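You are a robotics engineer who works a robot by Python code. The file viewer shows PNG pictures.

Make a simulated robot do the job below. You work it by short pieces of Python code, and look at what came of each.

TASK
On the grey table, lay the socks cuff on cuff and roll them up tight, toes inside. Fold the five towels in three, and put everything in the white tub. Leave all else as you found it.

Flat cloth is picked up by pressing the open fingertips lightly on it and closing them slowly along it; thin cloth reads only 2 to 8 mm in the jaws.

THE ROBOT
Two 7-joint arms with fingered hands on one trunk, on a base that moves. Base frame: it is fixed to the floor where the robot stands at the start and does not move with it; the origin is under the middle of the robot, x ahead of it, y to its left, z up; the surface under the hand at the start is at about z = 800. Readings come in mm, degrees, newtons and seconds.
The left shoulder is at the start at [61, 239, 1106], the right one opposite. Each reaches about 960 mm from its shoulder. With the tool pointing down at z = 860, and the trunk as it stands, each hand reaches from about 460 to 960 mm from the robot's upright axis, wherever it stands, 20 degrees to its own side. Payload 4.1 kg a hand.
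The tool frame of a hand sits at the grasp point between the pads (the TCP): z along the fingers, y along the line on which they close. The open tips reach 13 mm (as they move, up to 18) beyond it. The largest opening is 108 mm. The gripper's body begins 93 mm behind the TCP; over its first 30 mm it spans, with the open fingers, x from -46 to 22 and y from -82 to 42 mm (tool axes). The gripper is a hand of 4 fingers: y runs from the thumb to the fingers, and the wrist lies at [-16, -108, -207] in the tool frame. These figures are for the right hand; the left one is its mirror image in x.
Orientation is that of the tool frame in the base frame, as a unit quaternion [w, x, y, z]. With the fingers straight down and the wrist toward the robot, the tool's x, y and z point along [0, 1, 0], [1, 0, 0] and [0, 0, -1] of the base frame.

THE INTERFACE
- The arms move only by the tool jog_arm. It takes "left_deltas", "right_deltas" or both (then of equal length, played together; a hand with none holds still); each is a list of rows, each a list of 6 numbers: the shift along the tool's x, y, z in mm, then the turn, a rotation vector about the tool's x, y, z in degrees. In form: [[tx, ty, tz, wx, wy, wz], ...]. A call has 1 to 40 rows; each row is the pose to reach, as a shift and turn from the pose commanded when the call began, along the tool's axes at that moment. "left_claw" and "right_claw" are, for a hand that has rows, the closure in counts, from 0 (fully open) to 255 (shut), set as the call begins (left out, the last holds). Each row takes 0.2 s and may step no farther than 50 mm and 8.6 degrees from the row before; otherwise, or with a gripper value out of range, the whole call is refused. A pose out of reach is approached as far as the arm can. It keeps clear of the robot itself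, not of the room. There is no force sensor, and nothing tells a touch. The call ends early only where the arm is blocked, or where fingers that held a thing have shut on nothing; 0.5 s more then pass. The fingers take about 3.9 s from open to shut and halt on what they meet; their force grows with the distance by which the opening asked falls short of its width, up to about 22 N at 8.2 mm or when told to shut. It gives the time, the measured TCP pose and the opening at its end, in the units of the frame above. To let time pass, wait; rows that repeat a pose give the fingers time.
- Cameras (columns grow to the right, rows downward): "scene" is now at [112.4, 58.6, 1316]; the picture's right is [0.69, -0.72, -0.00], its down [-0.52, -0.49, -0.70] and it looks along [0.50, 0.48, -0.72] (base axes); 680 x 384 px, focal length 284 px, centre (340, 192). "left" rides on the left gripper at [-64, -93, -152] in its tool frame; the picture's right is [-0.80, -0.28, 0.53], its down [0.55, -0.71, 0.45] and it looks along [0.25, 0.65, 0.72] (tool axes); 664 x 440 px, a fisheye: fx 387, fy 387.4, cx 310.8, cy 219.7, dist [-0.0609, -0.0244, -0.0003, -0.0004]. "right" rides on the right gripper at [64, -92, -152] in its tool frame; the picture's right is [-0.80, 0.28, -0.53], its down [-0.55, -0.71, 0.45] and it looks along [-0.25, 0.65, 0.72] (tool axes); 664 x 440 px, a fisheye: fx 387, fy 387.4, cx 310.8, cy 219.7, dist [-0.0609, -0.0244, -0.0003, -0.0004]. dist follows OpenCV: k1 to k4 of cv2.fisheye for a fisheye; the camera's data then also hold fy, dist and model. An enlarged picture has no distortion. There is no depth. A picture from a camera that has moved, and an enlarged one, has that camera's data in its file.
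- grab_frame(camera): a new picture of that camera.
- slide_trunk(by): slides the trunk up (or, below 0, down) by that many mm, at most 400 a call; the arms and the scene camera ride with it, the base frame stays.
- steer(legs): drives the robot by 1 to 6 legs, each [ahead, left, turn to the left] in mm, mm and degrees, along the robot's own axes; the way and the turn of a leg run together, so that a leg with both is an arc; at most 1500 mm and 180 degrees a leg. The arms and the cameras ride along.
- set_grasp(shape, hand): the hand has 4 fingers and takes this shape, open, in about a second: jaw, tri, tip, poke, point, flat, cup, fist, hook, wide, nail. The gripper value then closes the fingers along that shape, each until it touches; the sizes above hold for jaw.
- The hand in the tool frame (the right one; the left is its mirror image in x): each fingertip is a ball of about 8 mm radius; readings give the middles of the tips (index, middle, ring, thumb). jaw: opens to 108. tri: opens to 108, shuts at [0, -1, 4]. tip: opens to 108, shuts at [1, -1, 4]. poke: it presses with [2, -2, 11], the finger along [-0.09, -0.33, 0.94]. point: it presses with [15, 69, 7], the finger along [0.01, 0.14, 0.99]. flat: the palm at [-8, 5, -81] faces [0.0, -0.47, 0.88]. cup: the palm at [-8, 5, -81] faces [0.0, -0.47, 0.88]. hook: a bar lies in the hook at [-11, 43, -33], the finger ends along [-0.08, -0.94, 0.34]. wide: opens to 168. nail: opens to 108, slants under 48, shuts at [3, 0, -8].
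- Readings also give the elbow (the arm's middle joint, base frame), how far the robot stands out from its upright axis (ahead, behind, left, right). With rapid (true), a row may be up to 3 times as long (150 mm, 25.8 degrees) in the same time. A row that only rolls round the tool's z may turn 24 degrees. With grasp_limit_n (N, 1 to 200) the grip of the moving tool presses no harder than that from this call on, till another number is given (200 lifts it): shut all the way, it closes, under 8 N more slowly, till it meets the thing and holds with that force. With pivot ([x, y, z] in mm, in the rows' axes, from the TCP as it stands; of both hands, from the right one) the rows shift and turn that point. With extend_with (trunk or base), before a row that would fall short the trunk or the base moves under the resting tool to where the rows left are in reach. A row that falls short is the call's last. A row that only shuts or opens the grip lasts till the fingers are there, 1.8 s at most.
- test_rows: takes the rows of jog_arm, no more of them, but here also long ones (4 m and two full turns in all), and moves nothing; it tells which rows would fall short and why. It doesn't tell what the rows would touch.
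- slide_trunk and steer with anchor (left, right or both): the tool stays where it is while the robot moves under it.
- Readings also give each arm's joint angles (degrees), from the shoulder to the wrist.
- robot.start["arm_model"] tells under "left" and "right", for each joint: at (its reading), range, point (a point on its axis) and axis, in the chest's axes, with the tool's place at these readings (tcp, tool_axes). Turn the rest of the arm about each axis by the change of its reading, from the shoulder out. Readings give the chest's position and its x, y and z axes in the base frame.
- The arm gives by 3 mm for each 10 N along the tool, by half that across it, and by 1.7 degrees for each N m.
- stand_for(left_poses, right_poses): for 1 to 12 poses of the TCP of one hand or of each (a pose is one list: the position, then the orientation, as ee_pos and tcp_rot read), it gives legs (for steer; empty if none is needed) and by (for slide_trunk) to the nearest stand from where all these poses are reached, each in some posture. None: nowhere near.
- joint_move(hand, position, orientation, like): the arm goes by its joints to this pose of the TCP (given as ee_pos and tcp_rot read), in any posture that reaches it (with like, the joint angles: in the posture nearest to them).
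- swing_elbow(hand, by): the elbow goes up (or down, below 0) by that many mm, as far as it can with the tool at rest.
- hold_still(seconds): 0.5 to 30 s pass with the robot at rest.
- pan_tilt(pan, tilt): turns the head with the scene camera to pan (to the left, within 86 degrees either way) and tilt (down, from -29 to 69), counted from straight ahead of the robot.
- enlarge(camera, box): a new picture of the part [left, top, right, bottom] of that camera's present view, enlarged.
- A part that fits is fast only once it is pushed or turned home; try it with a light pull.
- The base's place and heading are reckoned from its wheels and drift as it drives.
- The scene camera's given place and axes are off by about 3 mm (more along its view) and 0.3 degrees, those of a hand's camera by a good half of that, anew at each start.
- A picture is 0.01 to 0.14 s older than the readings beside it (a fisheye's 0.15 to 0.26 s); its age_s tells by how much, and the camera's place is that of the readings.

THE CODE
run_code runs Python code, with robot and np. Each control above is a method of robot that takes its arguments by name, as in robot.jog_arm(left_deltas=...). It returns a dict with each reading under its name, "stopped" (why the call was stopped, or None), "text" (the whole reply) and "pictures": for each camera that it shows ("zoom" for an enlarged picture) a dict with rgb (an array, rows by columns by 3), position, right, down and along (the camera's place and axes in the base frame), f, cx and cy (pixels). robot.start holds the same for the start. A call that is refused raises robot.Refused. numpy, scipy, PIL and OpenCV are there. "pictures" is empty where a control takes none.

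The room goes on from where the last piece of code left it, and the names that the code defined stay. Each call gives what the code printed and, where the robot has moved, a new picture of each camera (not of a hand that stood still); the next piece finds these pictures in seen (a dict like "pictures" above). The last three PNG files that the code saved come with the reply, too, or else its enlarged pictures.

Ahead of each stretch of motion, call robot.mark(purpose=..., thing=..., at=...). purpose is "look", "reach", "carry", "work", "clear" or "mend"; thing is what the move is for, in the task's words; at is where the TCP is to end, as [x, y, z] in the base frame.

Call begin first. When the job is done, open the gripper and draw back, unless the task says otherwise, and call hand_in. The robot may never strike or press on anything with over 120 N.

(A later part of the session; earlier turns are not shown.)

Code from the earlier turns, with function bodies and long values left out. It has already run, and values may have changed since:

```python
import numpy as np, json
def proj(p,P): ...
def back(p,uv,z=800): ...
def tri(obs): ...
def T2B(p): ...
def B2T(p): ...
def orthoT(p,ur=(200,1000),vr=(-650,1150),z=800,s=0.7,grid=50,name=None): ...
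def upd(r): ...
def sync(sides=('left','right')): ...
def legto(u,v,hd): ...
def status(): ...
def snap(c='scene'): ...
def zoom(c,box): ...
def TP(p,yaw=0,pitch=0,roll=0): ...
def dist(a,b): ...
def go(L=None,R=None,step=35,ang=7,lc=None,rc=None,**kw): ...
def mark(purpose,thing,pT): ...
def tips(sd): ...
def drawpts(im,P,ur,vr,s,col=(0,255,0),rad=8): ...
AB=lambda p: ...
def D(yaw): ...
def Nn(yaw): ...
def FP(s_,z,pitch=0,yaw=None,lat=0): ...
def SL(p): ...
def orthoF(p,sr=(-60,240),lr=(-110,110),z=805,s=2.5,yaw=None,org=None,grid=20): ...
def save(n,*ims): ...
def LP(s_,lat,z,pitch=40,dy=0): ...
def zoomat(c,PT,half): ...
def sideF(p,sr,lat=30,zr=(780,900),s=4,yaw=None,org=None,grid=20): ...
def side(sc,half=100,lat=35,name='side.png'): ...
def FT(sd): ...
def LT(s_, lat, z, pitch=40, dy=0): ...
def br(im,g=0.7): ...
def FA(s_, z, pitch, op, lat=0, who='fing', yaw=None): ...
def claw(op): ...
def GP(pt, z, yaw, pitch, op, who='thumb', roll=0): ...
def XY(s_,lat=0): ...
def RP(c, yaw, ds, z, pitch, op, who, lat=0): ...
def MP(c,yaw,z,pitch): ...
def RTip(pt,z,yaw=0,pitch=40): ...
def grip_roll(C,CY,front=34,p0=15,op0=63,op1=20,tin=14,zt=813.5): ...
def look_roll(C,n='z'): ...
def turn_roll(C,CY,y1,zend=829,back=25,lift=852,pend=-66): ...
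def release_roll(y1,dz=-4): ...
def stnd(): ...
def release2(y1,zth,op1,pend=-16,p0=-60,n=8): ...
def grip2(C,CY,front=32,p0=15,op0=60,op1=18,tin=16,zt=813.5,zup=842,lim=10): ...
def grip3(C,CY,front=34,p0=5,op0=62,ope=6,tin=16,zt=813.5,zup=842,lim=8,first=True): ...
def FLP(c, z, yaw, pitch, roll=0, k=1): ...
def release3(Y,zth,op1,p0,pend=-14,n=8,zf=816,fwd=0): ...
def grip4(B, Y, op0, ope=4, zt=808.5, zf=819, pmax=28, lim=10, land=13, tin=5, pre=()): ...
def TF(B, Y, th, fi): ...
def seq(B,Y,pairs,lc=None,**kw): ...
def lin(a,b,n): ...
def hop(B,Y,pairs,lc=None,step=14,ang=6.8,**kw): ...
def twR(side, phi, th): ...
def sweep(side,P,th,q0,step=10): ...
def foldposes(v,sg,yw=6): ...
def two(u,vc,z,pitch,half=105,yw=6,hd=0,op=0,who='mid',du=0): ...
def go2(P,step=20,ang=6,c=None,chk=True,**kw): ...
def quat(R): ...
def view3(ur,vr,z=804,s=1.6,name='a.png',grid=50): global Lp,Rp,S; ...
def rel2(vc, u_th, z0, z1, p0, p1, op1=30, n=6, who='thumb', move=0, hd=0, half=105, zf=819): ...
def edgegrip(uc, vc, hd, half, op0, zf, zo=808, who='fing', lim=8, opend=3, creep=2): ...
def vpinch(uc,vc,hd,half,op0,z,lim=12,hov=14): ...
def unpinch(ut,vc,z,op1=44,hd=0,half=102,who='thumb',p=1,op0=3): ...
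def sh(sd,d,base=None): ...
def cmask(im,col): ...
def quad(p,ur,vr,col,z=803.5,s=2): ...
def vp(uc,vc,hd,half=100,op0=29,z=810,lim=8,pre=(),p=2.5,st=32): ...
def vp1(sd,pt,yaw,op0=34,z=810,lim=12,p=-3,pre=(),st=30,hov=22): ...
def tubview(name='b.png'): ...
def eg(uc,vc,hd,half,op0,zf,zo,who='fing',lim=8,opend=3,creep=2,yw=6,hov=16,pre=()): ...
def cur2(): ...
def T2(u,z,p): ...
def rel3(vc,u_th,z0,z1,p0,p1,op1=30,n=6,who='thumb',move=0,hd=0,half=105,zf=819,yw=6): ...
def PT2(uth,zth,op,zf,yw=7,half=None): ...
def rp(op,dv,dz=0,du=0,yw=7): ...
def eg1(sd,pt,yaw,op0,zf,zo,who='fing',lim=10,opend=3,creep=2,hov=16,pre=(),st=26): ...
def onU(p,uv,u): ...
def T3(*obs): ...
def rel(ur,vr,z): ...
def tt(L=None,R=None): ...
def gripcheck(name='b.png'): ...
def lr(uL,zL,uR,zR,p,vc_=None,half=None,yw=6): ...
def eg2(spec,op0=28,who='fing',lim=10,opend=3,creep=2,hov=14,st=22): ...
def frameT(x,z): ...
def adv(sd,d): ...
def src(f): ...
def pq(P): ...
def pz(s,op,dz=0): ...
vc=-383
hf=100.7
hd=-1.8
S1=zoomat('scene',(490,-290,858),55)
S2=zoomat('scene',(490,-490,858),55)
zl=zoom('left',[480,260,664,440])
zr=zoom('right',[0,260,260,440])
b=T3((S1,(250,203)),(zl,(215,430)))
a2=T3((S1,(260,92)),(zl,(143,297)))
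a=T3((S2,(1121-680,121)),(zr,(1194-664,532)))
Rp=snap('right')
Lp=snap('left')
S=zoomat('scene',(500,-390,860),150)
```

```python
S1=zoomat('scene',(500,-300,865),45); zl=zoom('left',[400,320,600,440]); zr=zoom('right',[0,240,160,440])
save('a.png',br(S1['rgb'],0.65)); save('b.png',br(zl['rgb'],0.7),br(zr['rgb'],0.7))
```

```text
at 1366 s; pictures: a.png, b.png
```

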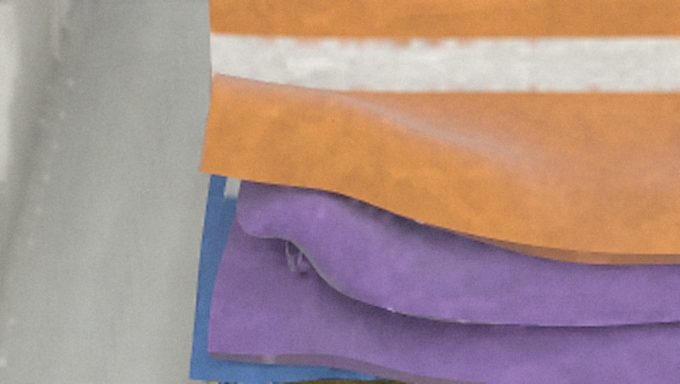

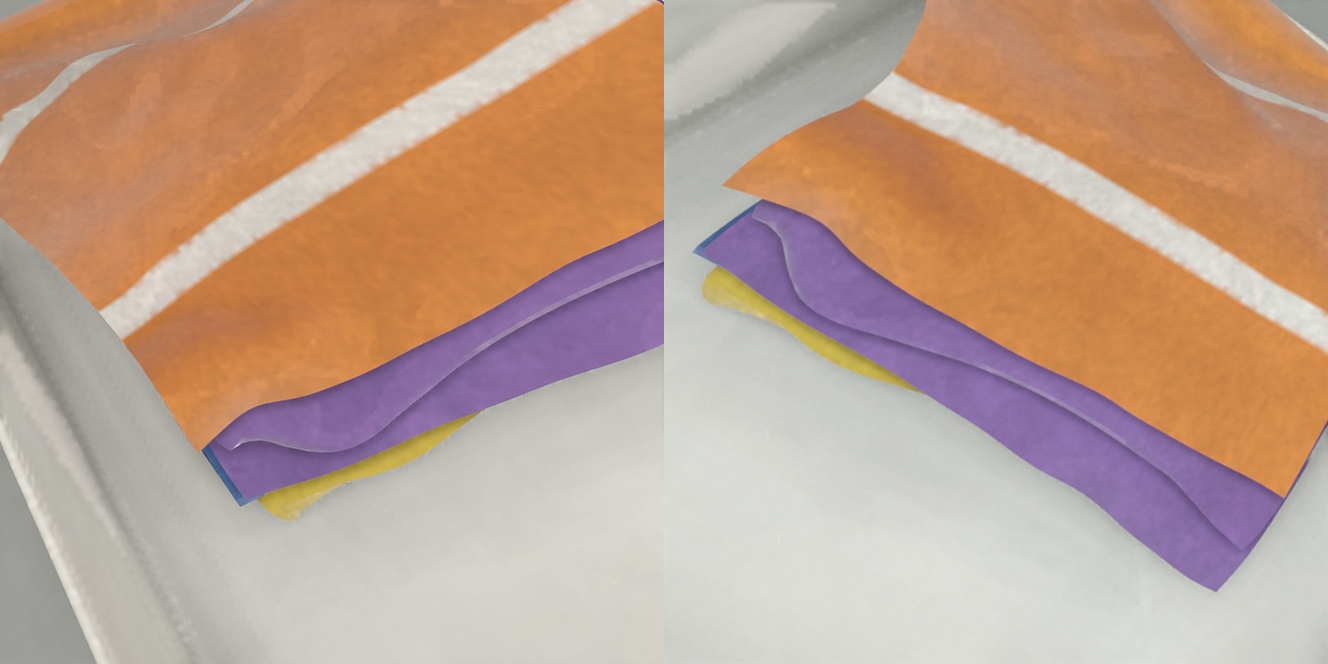

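```python
mark('work','orange towel',(503,vc,888))
P=[two(u,vc,z,p,half=hf,hd=h) for u,z,p,h in [(640,1008,6,-1.8),(640,982,15,-1.8),(588,966,25,-1.8),(540,926,28,-1.8),(503,888,26,-1.8)]]
ok=go2(P,step=[14,10,14,16,14],ang=5); print(ok); status()
S=zoomat('scene',(540,-390,865),170); save('a.png',br(S['rgb'],0.75))
Lp=snap('left'); Rp=snap('right'); save('b.png',br(Lp['rgb']),br(Rp['rgb']))
```

```text
True
t 1370.9 stand [-181.9 -396.9   -0.4] chest z 1233.4 out [720.0, 290.0, 540.0, 500.0]
left [ 504.8 -281.4  891.4] yaw -8 pitch 26 open 0.0 cmd-err [ 0.4  0.7 -0.2] q [ 60.  50. -92. 108.  -9. -62. 107.] elb [ 200.   60. 1134.]
right [ 498.2 -483.1  891.2] yaw 4 pitch 26 open 0.0 cmd-err [ 0.1  0.6 -0.4] q [ 56.  43. -87. 108.  -7. -70. 101.] elb [ 202. -827. 1096.]
at 1371 s; pictures: scene, right, left, a.png, b.png
```

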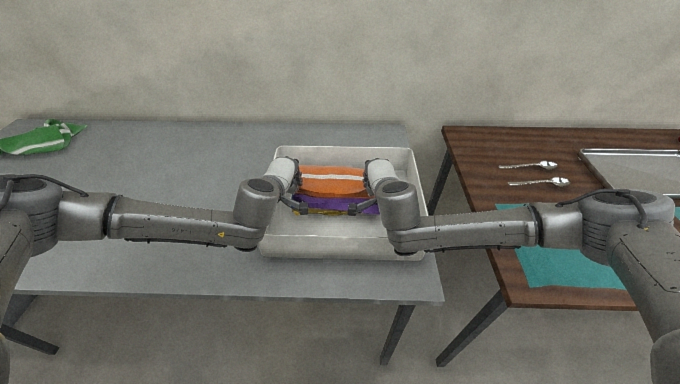

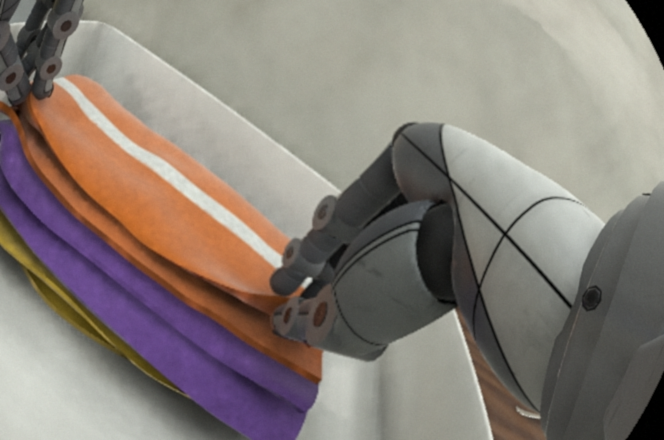

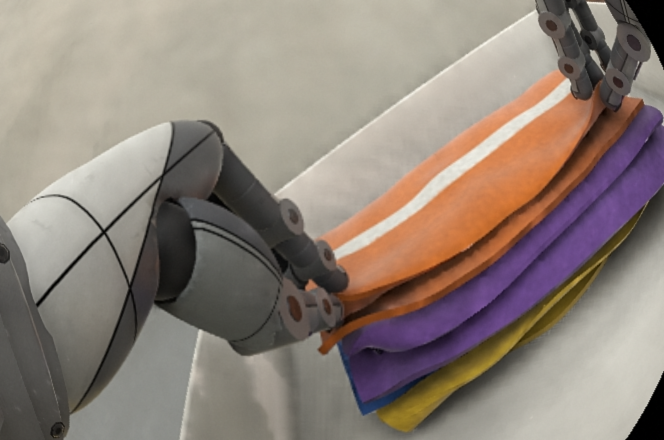

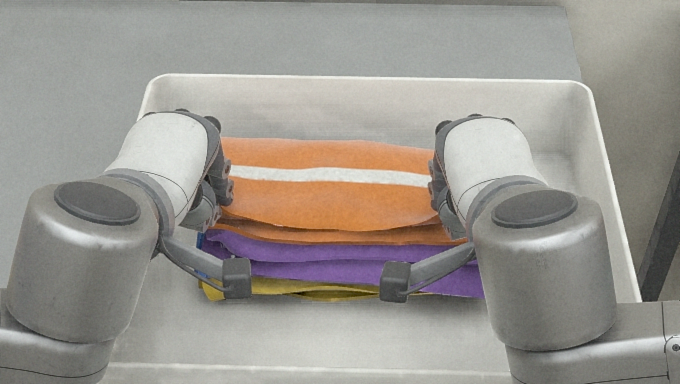

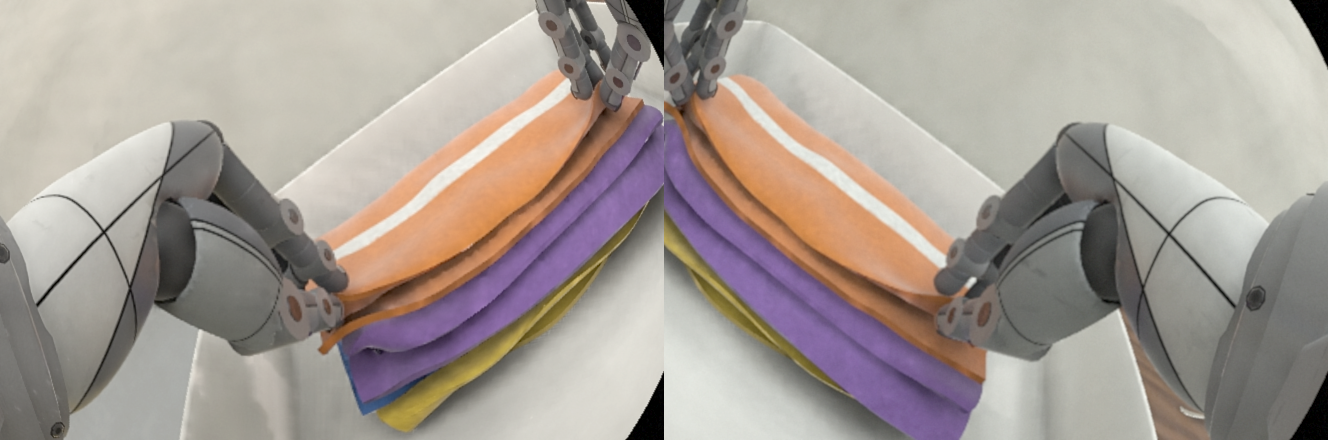

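```python
ok=go2([two(496,vc,884,24,half=hf,hd=hd)],step=5)
mark('clear','orange towel',(480,vc,1010))
ok=ok and rel3(vc,503,887,878,24,0,op1=22,n=6,who='fing',move=-4,half=hf-1,zf=878,hd=hd); print(ok); status()
ok=ok and go2([two(482,vc,910,0,half=hf-1,hd=hd),two(500,vc,1030,-8,half=hf+10,hd=hd)],step=[8,22]); status()
S=zoomat('scene',(540,-390,865),170); save('a.png',br(S['rgb'],0.75))
zl=zoom('left',[280,60,640,420]); zr=zoom('right',[0,60,360,420]); save('b.png',br(zl['rgb']),br(zr['rgb']))
```

```text
True
t 1374.0 stand [-181.9 -396.9   -0.4] chest z 1233.7 out [730.0, 290.0, 520.0, 490.0]
left [ 484.  -280.   882.1] yaw -8 pitch 0 open 24.1 cmd-err [ 0.6  0.6 -0.3] q [ 73.  51. -96. 110.  32. -58.  92.] elb [ 232.   41. 1204.]
right [ 476.6 -483.2  882.3] yaw 4 pitch 0 open 24.0 cmd-err [-0.3  0.7 -0.1] q [ 65.  44. -84. 109.  31. -69.  88.] elb [ 230. -816. 1149.]
t 1376.8 stand [-181.9 -396.9   -0.4] chest z 1233.2 out [750.0, 290.0, 510.0, 480.0]
left [ 503.9 -271.6 1034.1] yaw -8 pitch -8 open 23.2 cmd-err [-0.2  0.8  0.1] q [ 91.  56. -92. 110.  67. -62.  75.] elb [ 232.   33. 1323.]
right [ 496.8 -493.2 1034.3] yaw 4 pitch -8 open 23.8 cmd-err [-0.3  0.4  0.3] q [ 81.  49. -76. 109.  61. -76.  76.] elb [ 245. -815. 1259.]
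at 1377 s; pictures: scene, right, left, a.png, b.png
```

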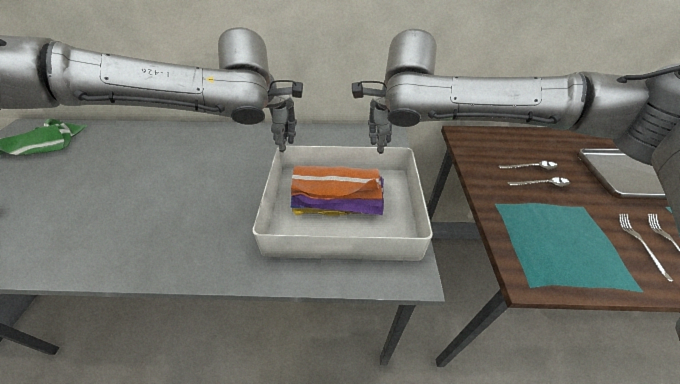

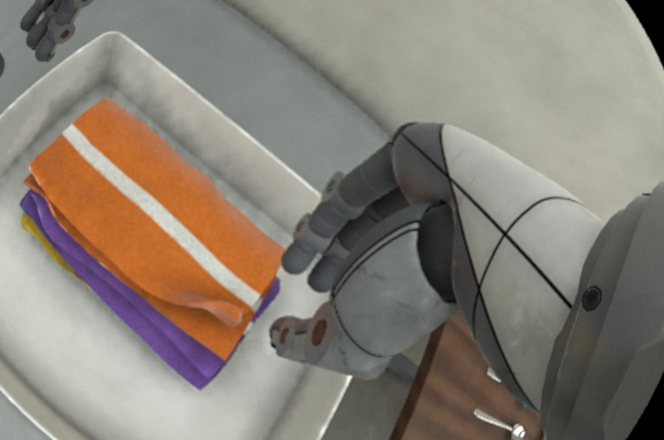

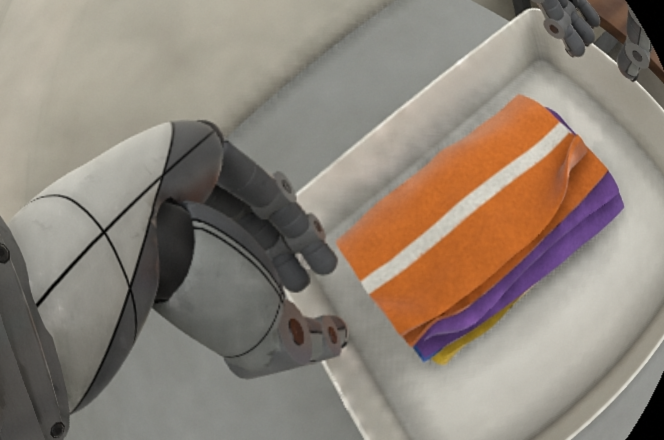

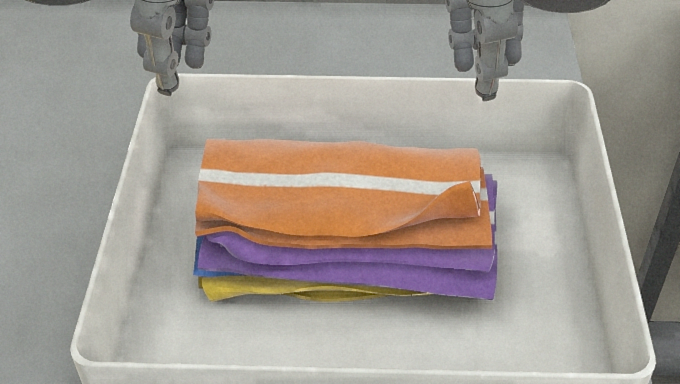

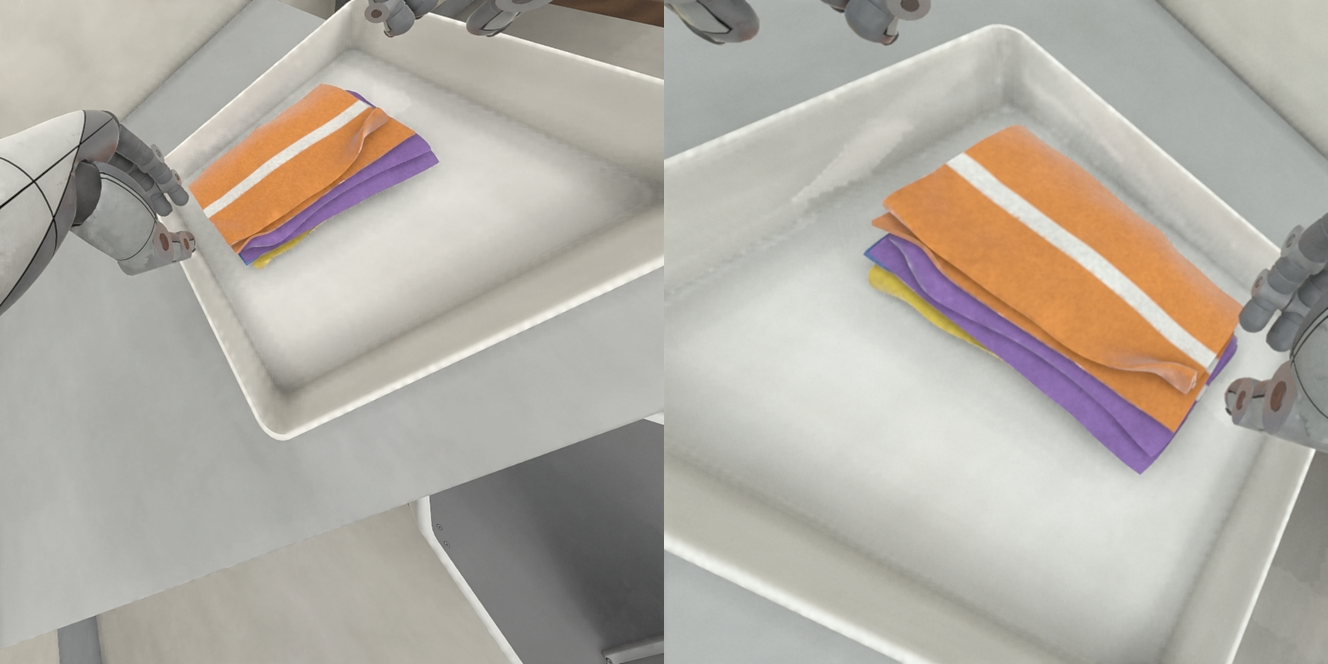

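```python
print('stripe L',T3((S,(199,175)),(zr,(952-664,158)),(zl,(205,213))))
print('far L',T3((S,(206,141)),(zr,(1015-664,126))))
print('hair L',T3((S,(195,219)),(zr,(883-664,200)),(zl,(231,246))))
print('edge L',T3((S,(196,235)),(zr,(873-664,223))))
print('edge R',T3((S,(493,245)),(zr,(1174-664,432)),(zl,(416,133))))
print('ridge R top',T3((S,(470,181)),(zr,(1194-664,370)),(zl,(374,108))))
print('far R',T3((S,(478,149)),(zl,(326,85)),(zr,(1238-664,305))))
z1=zoomat('right',(530,-500,875),70); z2=zoomat('left',(560,-490,870),80); z3=zoomat('scene',(540,-490,875),60)
save('a.png',br(z1['rgb']),br(z2['rgb'])); save('b.png',br(z3['rgb']))
z4=zoomat('right',(600,-290,865),70); save('c.png',br(z4['rgb']))
```

```text
stripe L (array([ 556.3, -262.2,  874.2]), array([0.3, 2.3, 2.5]))
far L (array([ 615.5, -261.2,  862. ]), array([0.5, 0.5]))
hair L (array([ 498.7, -265.2,  878.4]), array([1.1, 2.5, 1.6]))
edge L (array([ 487.1, -266.5,  869.2]), array([0.1, 0.1]))
edge R (array([ 478.3, -517.4,  863.3]), array([0.3, 0.8, 0.6]))
ridge R top (array([ 517.5, -498. ,  900.6]), array([0.8, 1.2, 0.8]))
far R (array([ 600.5, -513.7,  864.5]), array([3.7, 2.6, 6.1]))
at 1377 s; pictures: a.png, b.png, c.png
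```

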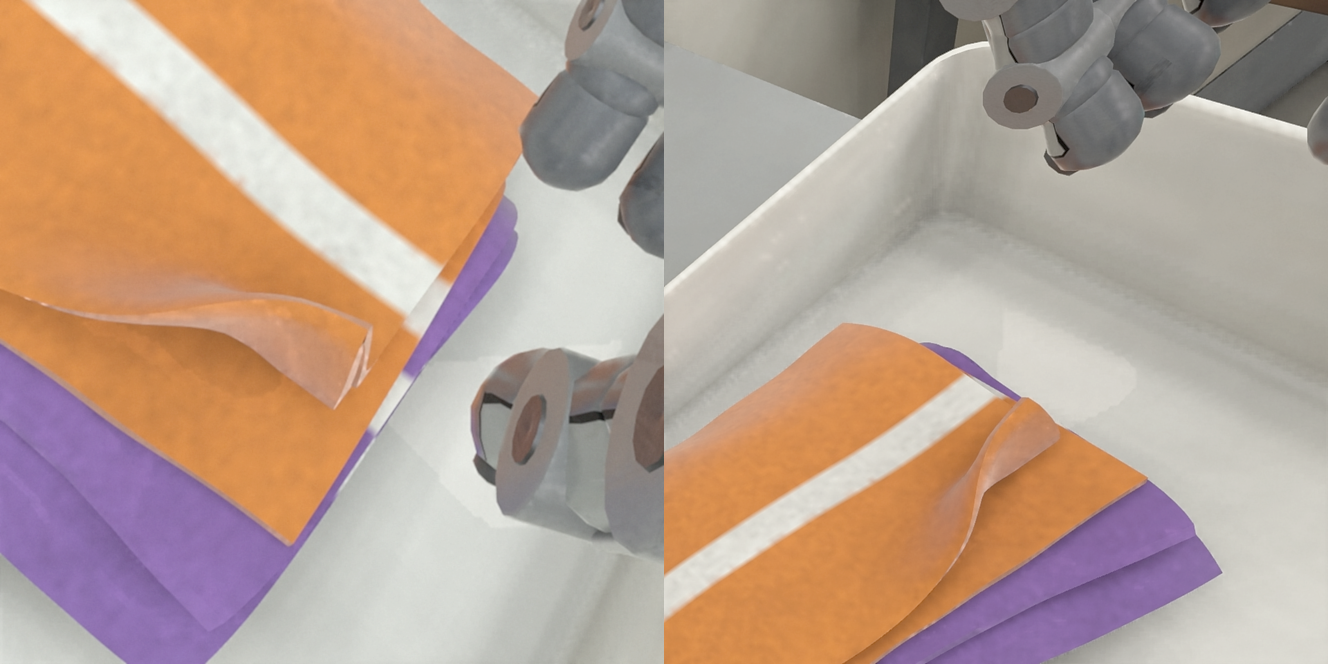

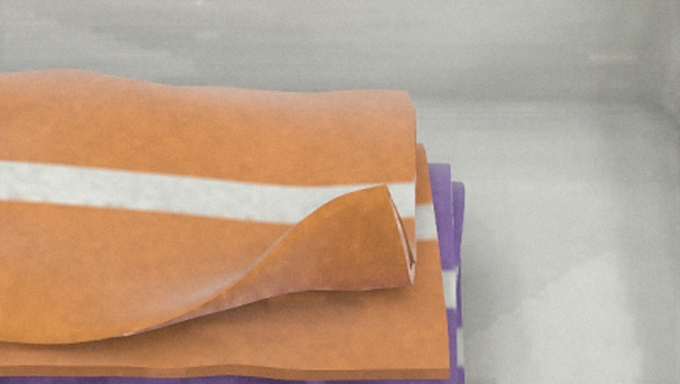

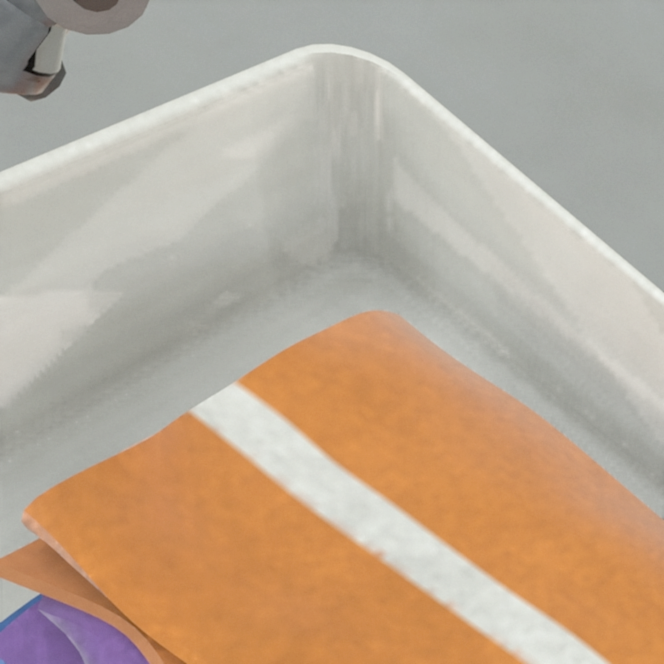

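```python
mark('work','orange towel',(505,-493,888))
W=[GP((545,-492),925,2,8,23,'thumb'),GP((545,-492),890,2,8,23,'thumb'),GP((515,-492),889,2,8,23,'thumb'),GP((490,-492),884,2,8,23,'thumb'),GP((484,-492),915,2,8,23,'thumb')]
print(tt(R=W)); go(R=W,step=[24,12,8,7,12]); status()
z3=zoomat('scene',(540,-440,875),110); z2=zoomat('left',(540,-470,870),90); save('a.png',br(z3['rgb'])); save('b.png',br(z2['rgb']))
```

```text
every row is in reach
t 1381.1 stand [-181.9 -396.9   -0.4] chest z 1233.7 out [750.0, 290.0, 510.0, 490.0]
left [ 503.9 -271.8 1033.7] yaw -8 pitch -8 open 23.2 cmd-err [-0.1  0.6 -0.3] q [ 91.  55. -92. 110.  67. -62.  75.] elb [ 233.   32. 1323.]
right [ 502.6 -491.1  920.6] yaw 2 pitch 8 open 23.8 cmd-err [-0.2  0.3 -0.4] q [ 66.  45. -83. 110.  24. -71.  91.] elb [ 228. -822. 1156.]
at 1382 s; pictures: scene, right, a.png, b.png
```

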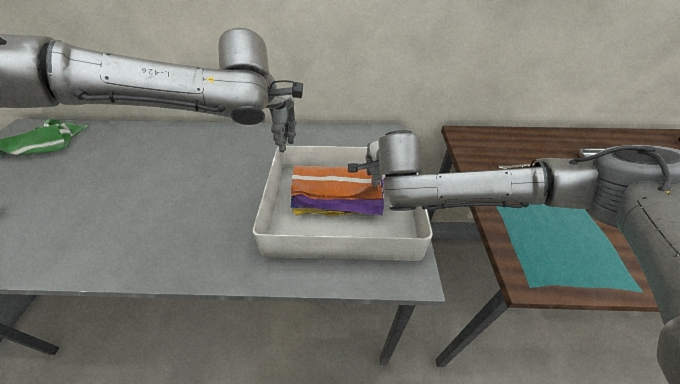

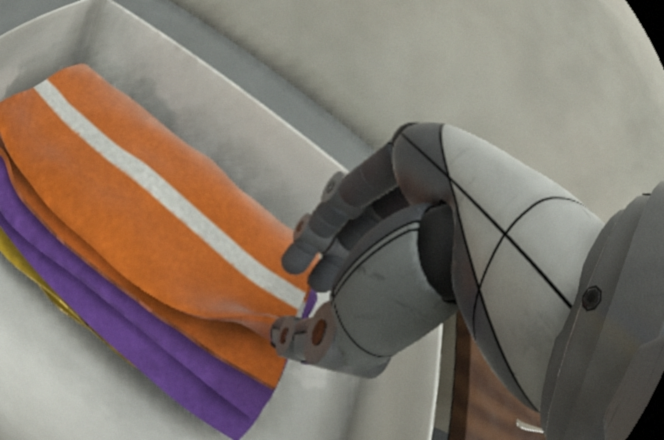

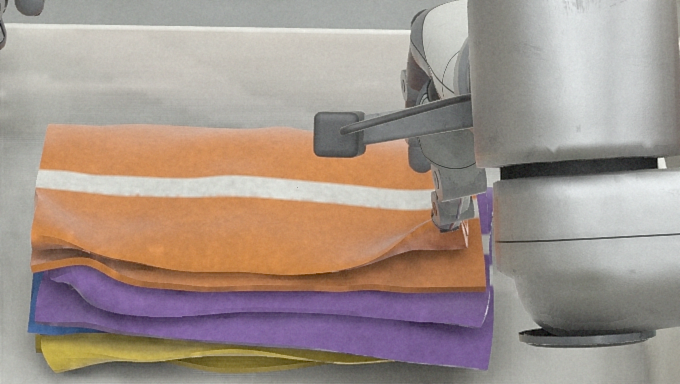

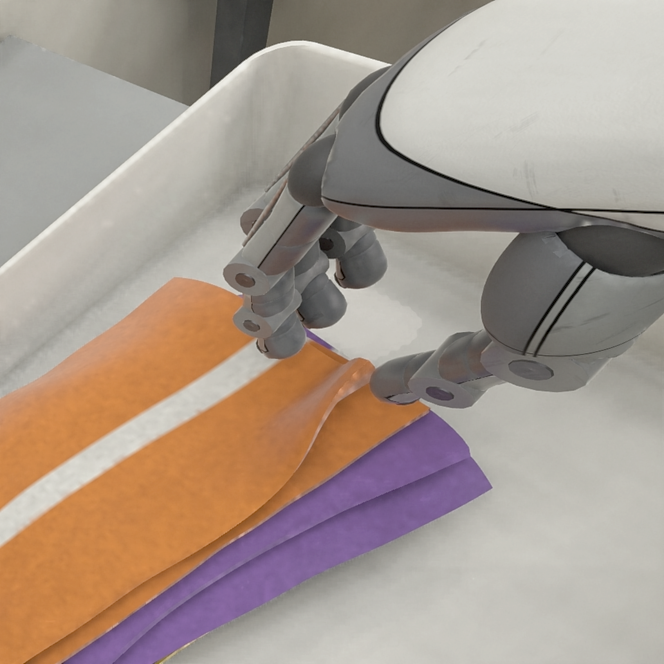

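```python
z1=zoomat('right',(505,-480,880),55); z3=zoomat('scene',(505,-480,880),55); z2=zoomat('left',(505,-490,880),45)
save('a.png',br(z1['rgb']),br(z2['rgb'])); save('b.png',br(z3['rgb']))
```

```text
at 1382 s; pictures: a.png, b.png
```

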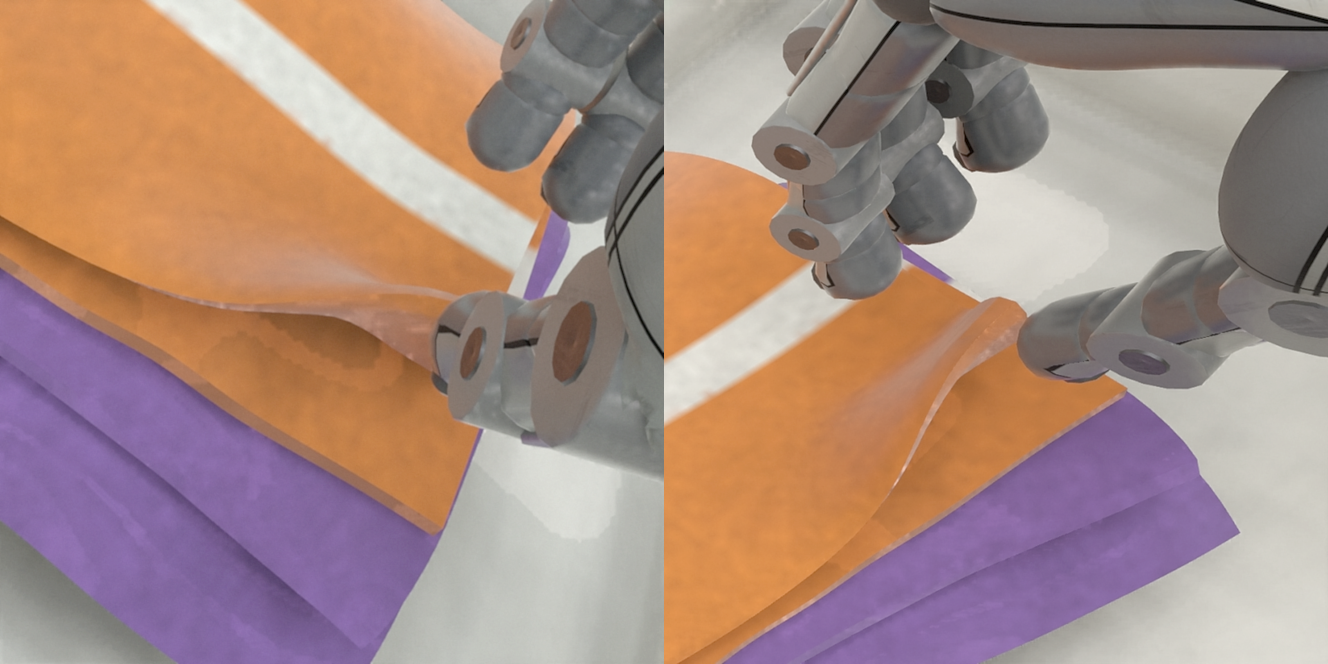

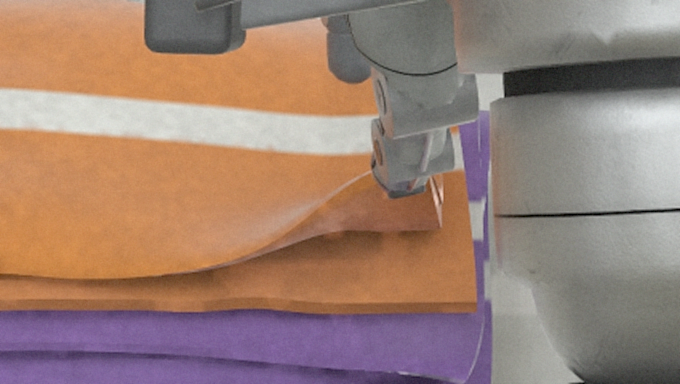

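```python
print('top',T3((z2,(1002-664,298)),(z3,(432,172))))
print('base R',T3((z2,(1035-664,335)),(z3,(441,229))))
print('kink',T3((z2,(957-664,380)),(z3,(335,230)),(z1,(338,318))))
print('low',T3((z2,(903-664,473)),(z3,(200,268)),(z1,(205,302))))
print('edge R',T3((z2,(1127-664,391)),(z3,(476,305)),(z1,(437,531))))
```

```text
top (array([ 503. , -505. ,  892.4]), array([1.3, 1.3]))
base R (array([ 495.1, -508.8,  877.9]), array([2.1, 2.1]))
kink (array([ 492.7, -479.6,  885.4]), array([9.2, 6.1, 3.8]))
low (array([ 480.1, -450.4,  888.7]), array([13.5, 15.9,  2.8]))
edge R (array([ 477.1, -516.8,  864. ]), array([0.9, 0.7, 0.9]))
at 1382 s; pictures: none, as the robot has not moved
```

```python
mark('mend','orange towel',(495,-495,883))
W=[GP((530,-495),912,2,8,23,'thumb'),GP((528,-495),883,2,8,23,'thumb'),GP((500,-495),881,2,8,23,'thumb'),GP((476,-495),877,2,8,23,'thumb'),GP((468,-495),905,2,8,23,'thumb')]
go(R=W,step=[20,12,7,7,12])
mark('clear','orange towel',(440,-610,1040))
go(L=[TP((450,-210,1040),-10,0)],R=[GP((455,-510),960,4,4,23,'thumb'),TP((420,-610,1040),10,0)],step=30) if False else None
go(R=[GP((455,-520),970,4,4,23,'thumb'),TP((430,-600,1040),10,0)],step=30); status()
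z3=zoomat('scene',(540,-400,875),150); z2=zoomat('left',(540,-470,870),90); save('a.png',br(z3['rgb'])); save('b.png',br(z2['rgb']))
S=zoomat('scene',(820,730,810),200); save('c.png',br(S['rgb']))
```

```text
t 1388.1 stand [-181.9 -397.    -0.4] chest z 1231.5 out [750.0, 290.0, 510.0, 600.0]
left [ 504.  -272.8 1034. ] yaw -8 pitch -8 open 23.2 cmd-err [ 0.  -0.4  0. ] q [ 91.  56. -92. 110.  67. -62.  74.] elb [ 233.   32. 1322.]
right [ 429.6 -599.6 1039.9] yaw 10 pitch -0 open 23.8 cmd-err [-0.4  0.4 -0.1] q [ 73.  70. -76. 130.  51. -67.  75.] elb [ 149. -930. 1269.]
at 1388 s; pictures: scene, right, a.png, b.png, c.png
```

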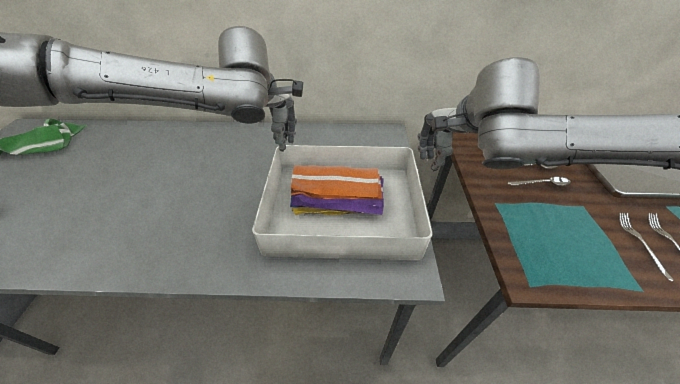

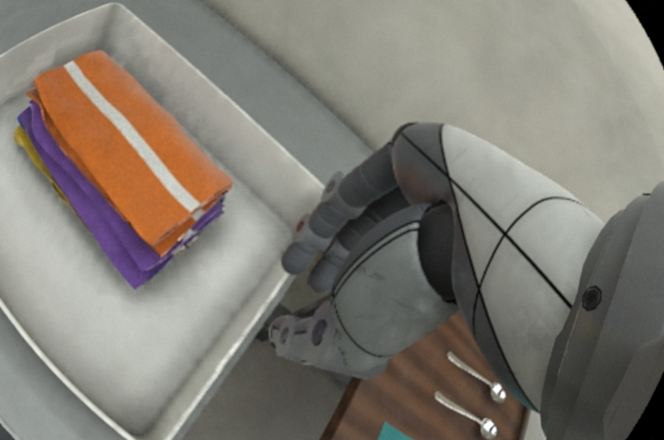

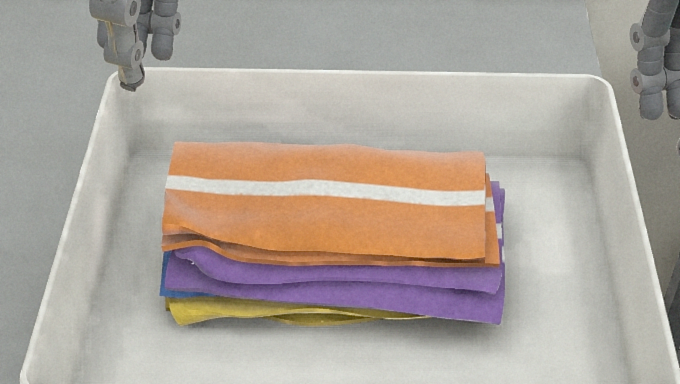

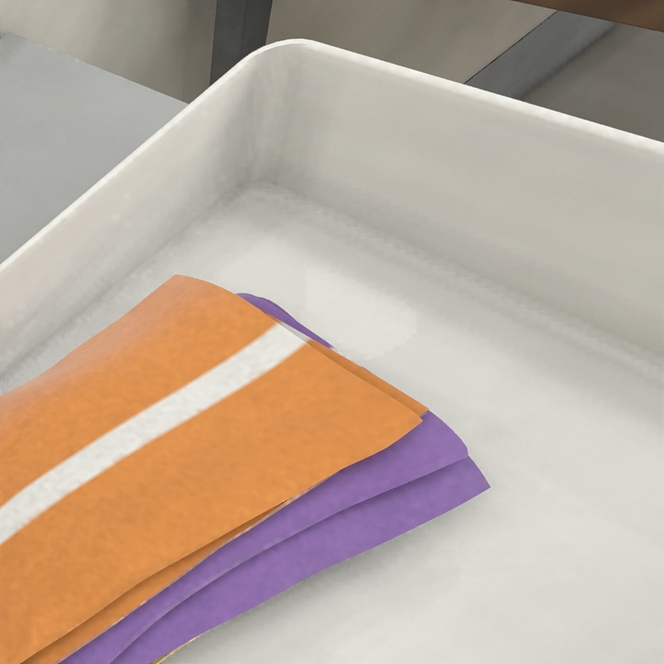

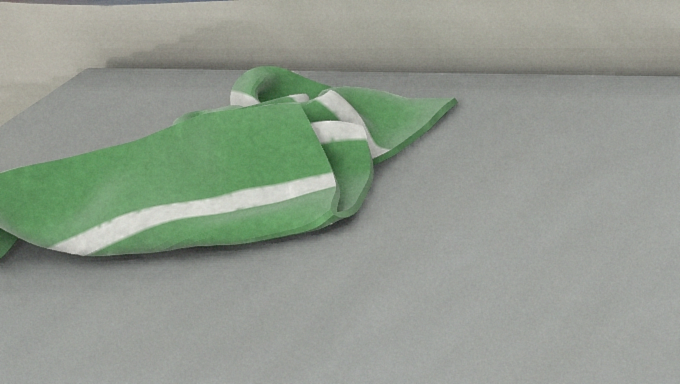

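```python
mark('reach','green towel',(575,730,1034))
upd(robot.steer(legs=[legto(-72,490,10)])); sync(); status()
S=zoomat('scene',(810,730,810),200); save('a.png',br(S['rgb'],0.8))
zl=zoomat('left',(810,730,810),190); zr=zoomat('right',(810,730,810),190); save('b.png',br(zl['rgb']),br(zr['rgb']))
save('c.png',orthoT(S,(620,980),(540,940),z=806,s=2))
```

```text
t 1392.6 stand [-64.  481.2   8.8] chest z 1231.5 out [750.0, 290.0, 510.0, 600.0]
left [ 593.1  714.2 1033.7] yaw 1 pitch -8 open 23.2 cmd-err [0. 0. 0.] q [ 91.  56. -92. 110.  67. -62.  74.] elb [ 276.  970. 1322.]
right [ 572.6  379.4 1040.6] yaw 19 pitch -0 open 23.8 cmd-err [0. 0. 0.] q [ 73.  70. -76. 130.  51. -67.  75.] elb [ 350.    7. 1270.]
at 1393 s; pictures: scene, right, left, a.png, b.png, c.png
```

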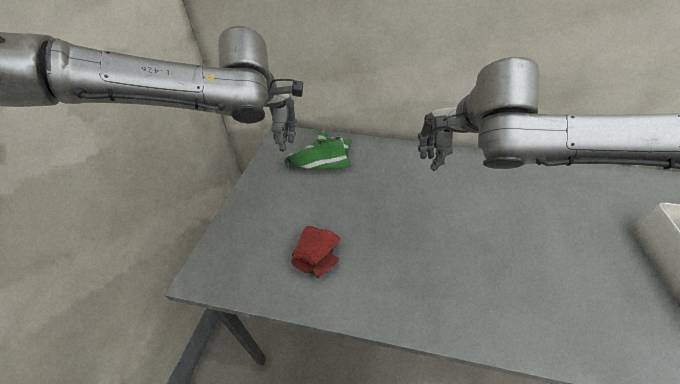

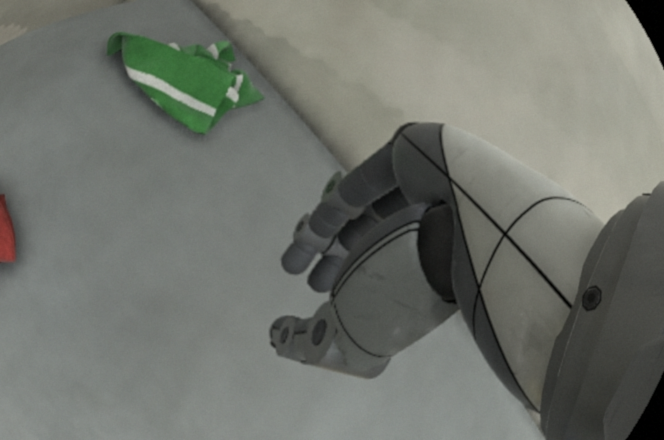

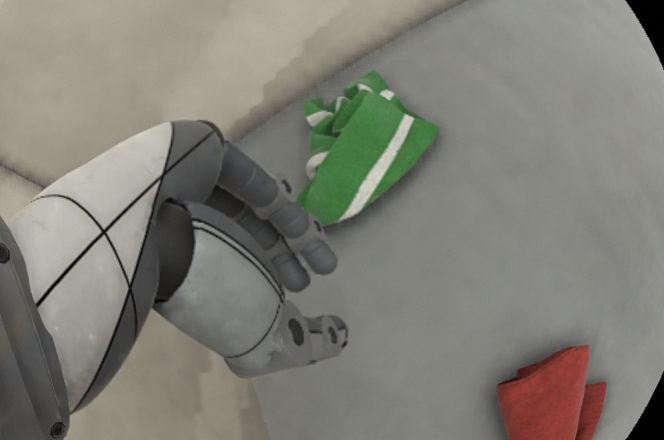

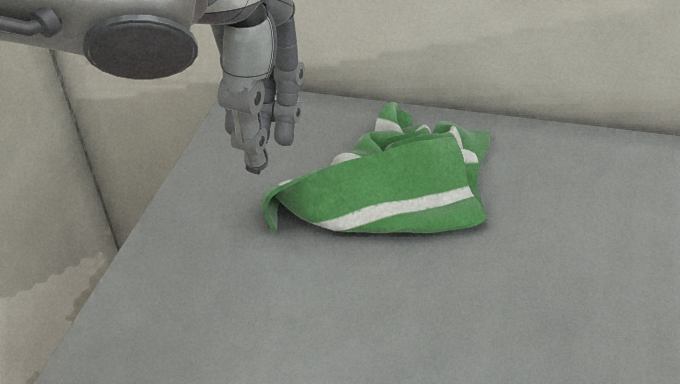

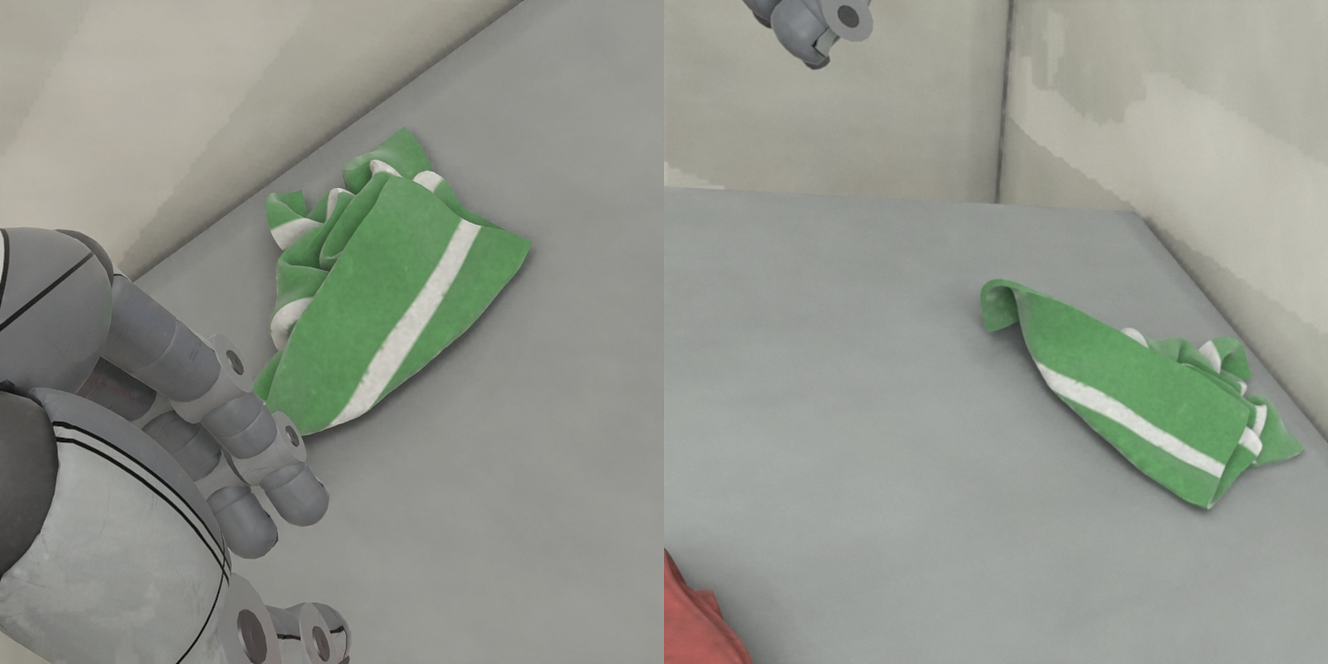

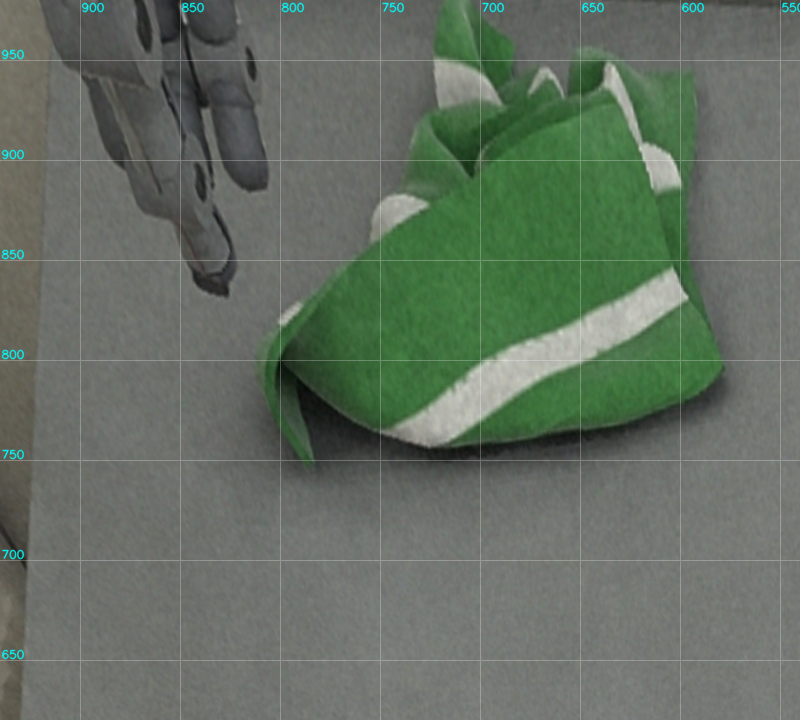

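```python
S=zoomat('scene',(775,785,825),75); zr=zoomat('right',(775,785,825),75); zl=zoomat('left',(790,770,825),90)
save('a.png',br(S['rgb'],0.65)); save('b.png',br(zl['rgb'],0.65),br(zr['rgb'],0.65))
S2=zoomat('scene',(880,650,830),100); zl2=zoomat('left',(870,650,825),100); save('c.png',br(zl2['rgb'],0.65),br(S2['rgb'],0.65))
```

```text
at 1393 s; pictures: a.png, b.png, c.png
```

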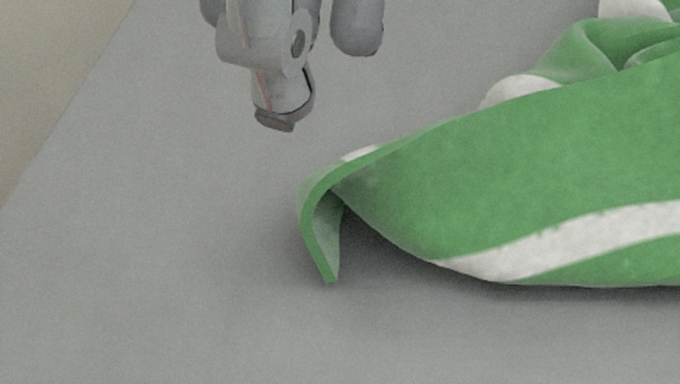

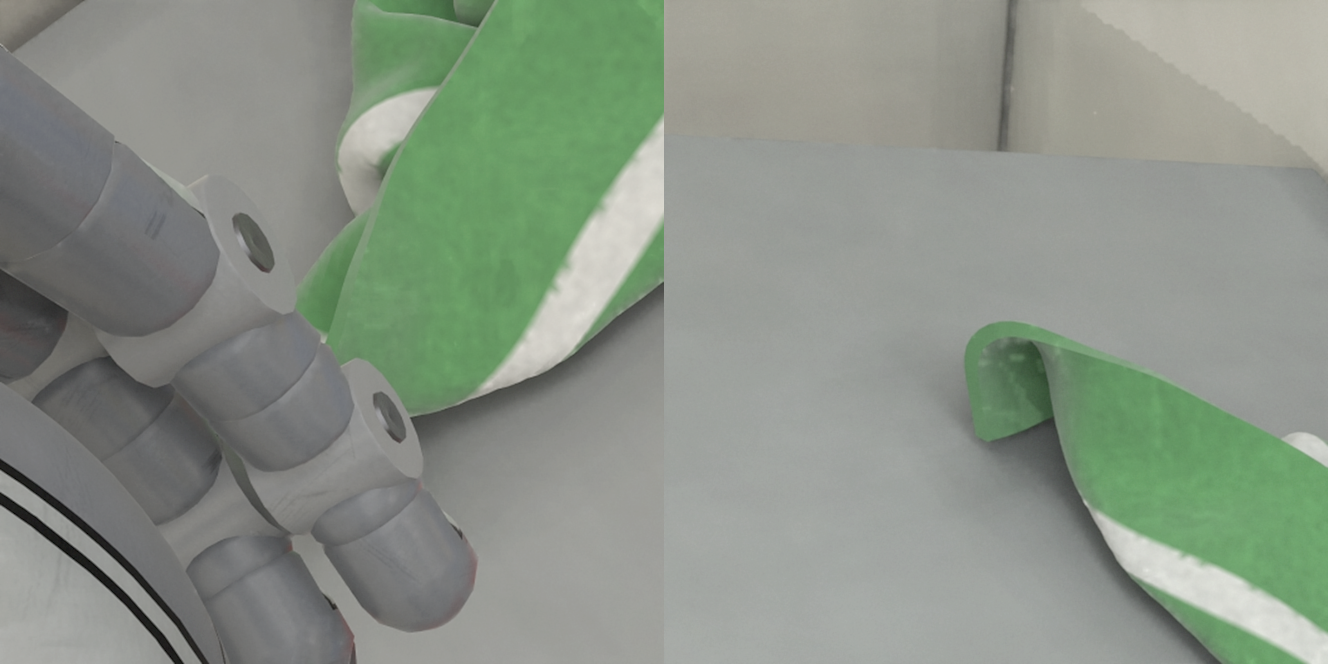

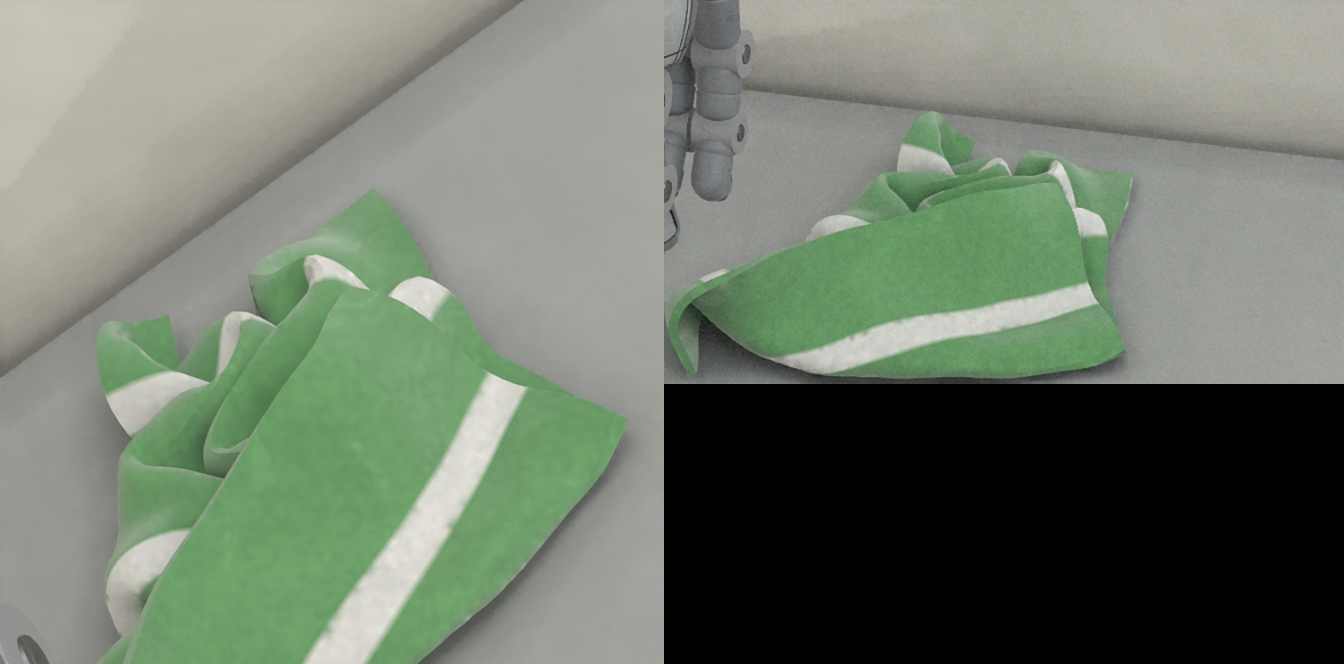

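```python
print('tip',T3((S,(331,281)),(zr,(986-664,440))))
def curve3(pa,ptsA,pb,ptsB):
    ptsB=np.array(ptsB,float); tB=np.vstack([np.linspace(ptsB[i],ptsB[i+1],25) for i in range(len(ptsB)-1)])
    for a in ptsA:
        res=[tri([(pa,a),(pb,tuple(b))]) for b in tB]; e=np.array([np.sum(r[1]) for r in res])
        idx=[i for i in range(len(e)) if (i==0 or e[i]<=e[i-1]) and (i==len(e)-1 or e[i]<e[i+1]) and e[i]<2.5]
        print(a,[ (B2T(res[i][0]).round(0).tolist(),tB[i].round(0).tolist()) for i in idx])
eB=[(x-664,y) for x,y in [(982,436),(975,400),(971,365),(980,340),(1005,329),(1040,335),(1080,352),(1140,372),(1200,400),(1290,444),(1326,465)]]
curve3(S,[(320,258),(308,228),(310,202),(330,178),(360,163),(400,143),(450,119),(550,90),(650,63)],zr,eB)
print('side edge'); curve3(zr,[(1020-664,432),(1050-664,419)],S,[(337,281),(340,240),(342,205),(345,150)])
print('C1',T3((S2,(1055-664,183)),(zl2,(352,289))))
print('stripe end',T3((S2,(1088-664,283)),(zl2,(487,372))))
```

```text
tip (array([749.1, 785. , 803.3]), array([0.7, 0.7]))
(320, 258) [([745.0, 786.0, 819.0], [311.0, 399.0])]
(308, 228) [([746.0, 789.0, 833.0], [310.0, 357.0])]
(310, 202) [([751.0, 789.0, 841.0], [328.0, 334.0])]
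(330, 178) [([761.0, 783.0, 845.0], [369.0, 334.0]), ([764.0, 785.0, 842.0], [376.0, 335.0])]
(360, 163) [([771.0, 775.0, 844.0], [416.0, 352.0])]
(400, 143) [([780.0, 761.0, 848.0], [468.0, 370.0]), ([785.0, 763.0, 845.0], [476.0, 372.0])]
(450, 119) [([815.0, 753.0, 833.0], [566.0, 415.0])]
(550, 90) [([823.0, 714.0, 846.0], [662.0, 465.0])]
(650, 63) []
side edge
(356, 432) [([762.0, 786.0, 803.0], [338.0, 260.0])]
(386, 419) [([775.0, 789.0, 804.0], [340.0, 236.0])]
C1 (array([865.2, 623.8, 851. ]), array([1., 1.]))
stripe end (array([836.4, 602.3, 812.7]), array([0.8, 0.8]))
at 1393 s; pictures: none, as the robot has not moved
```

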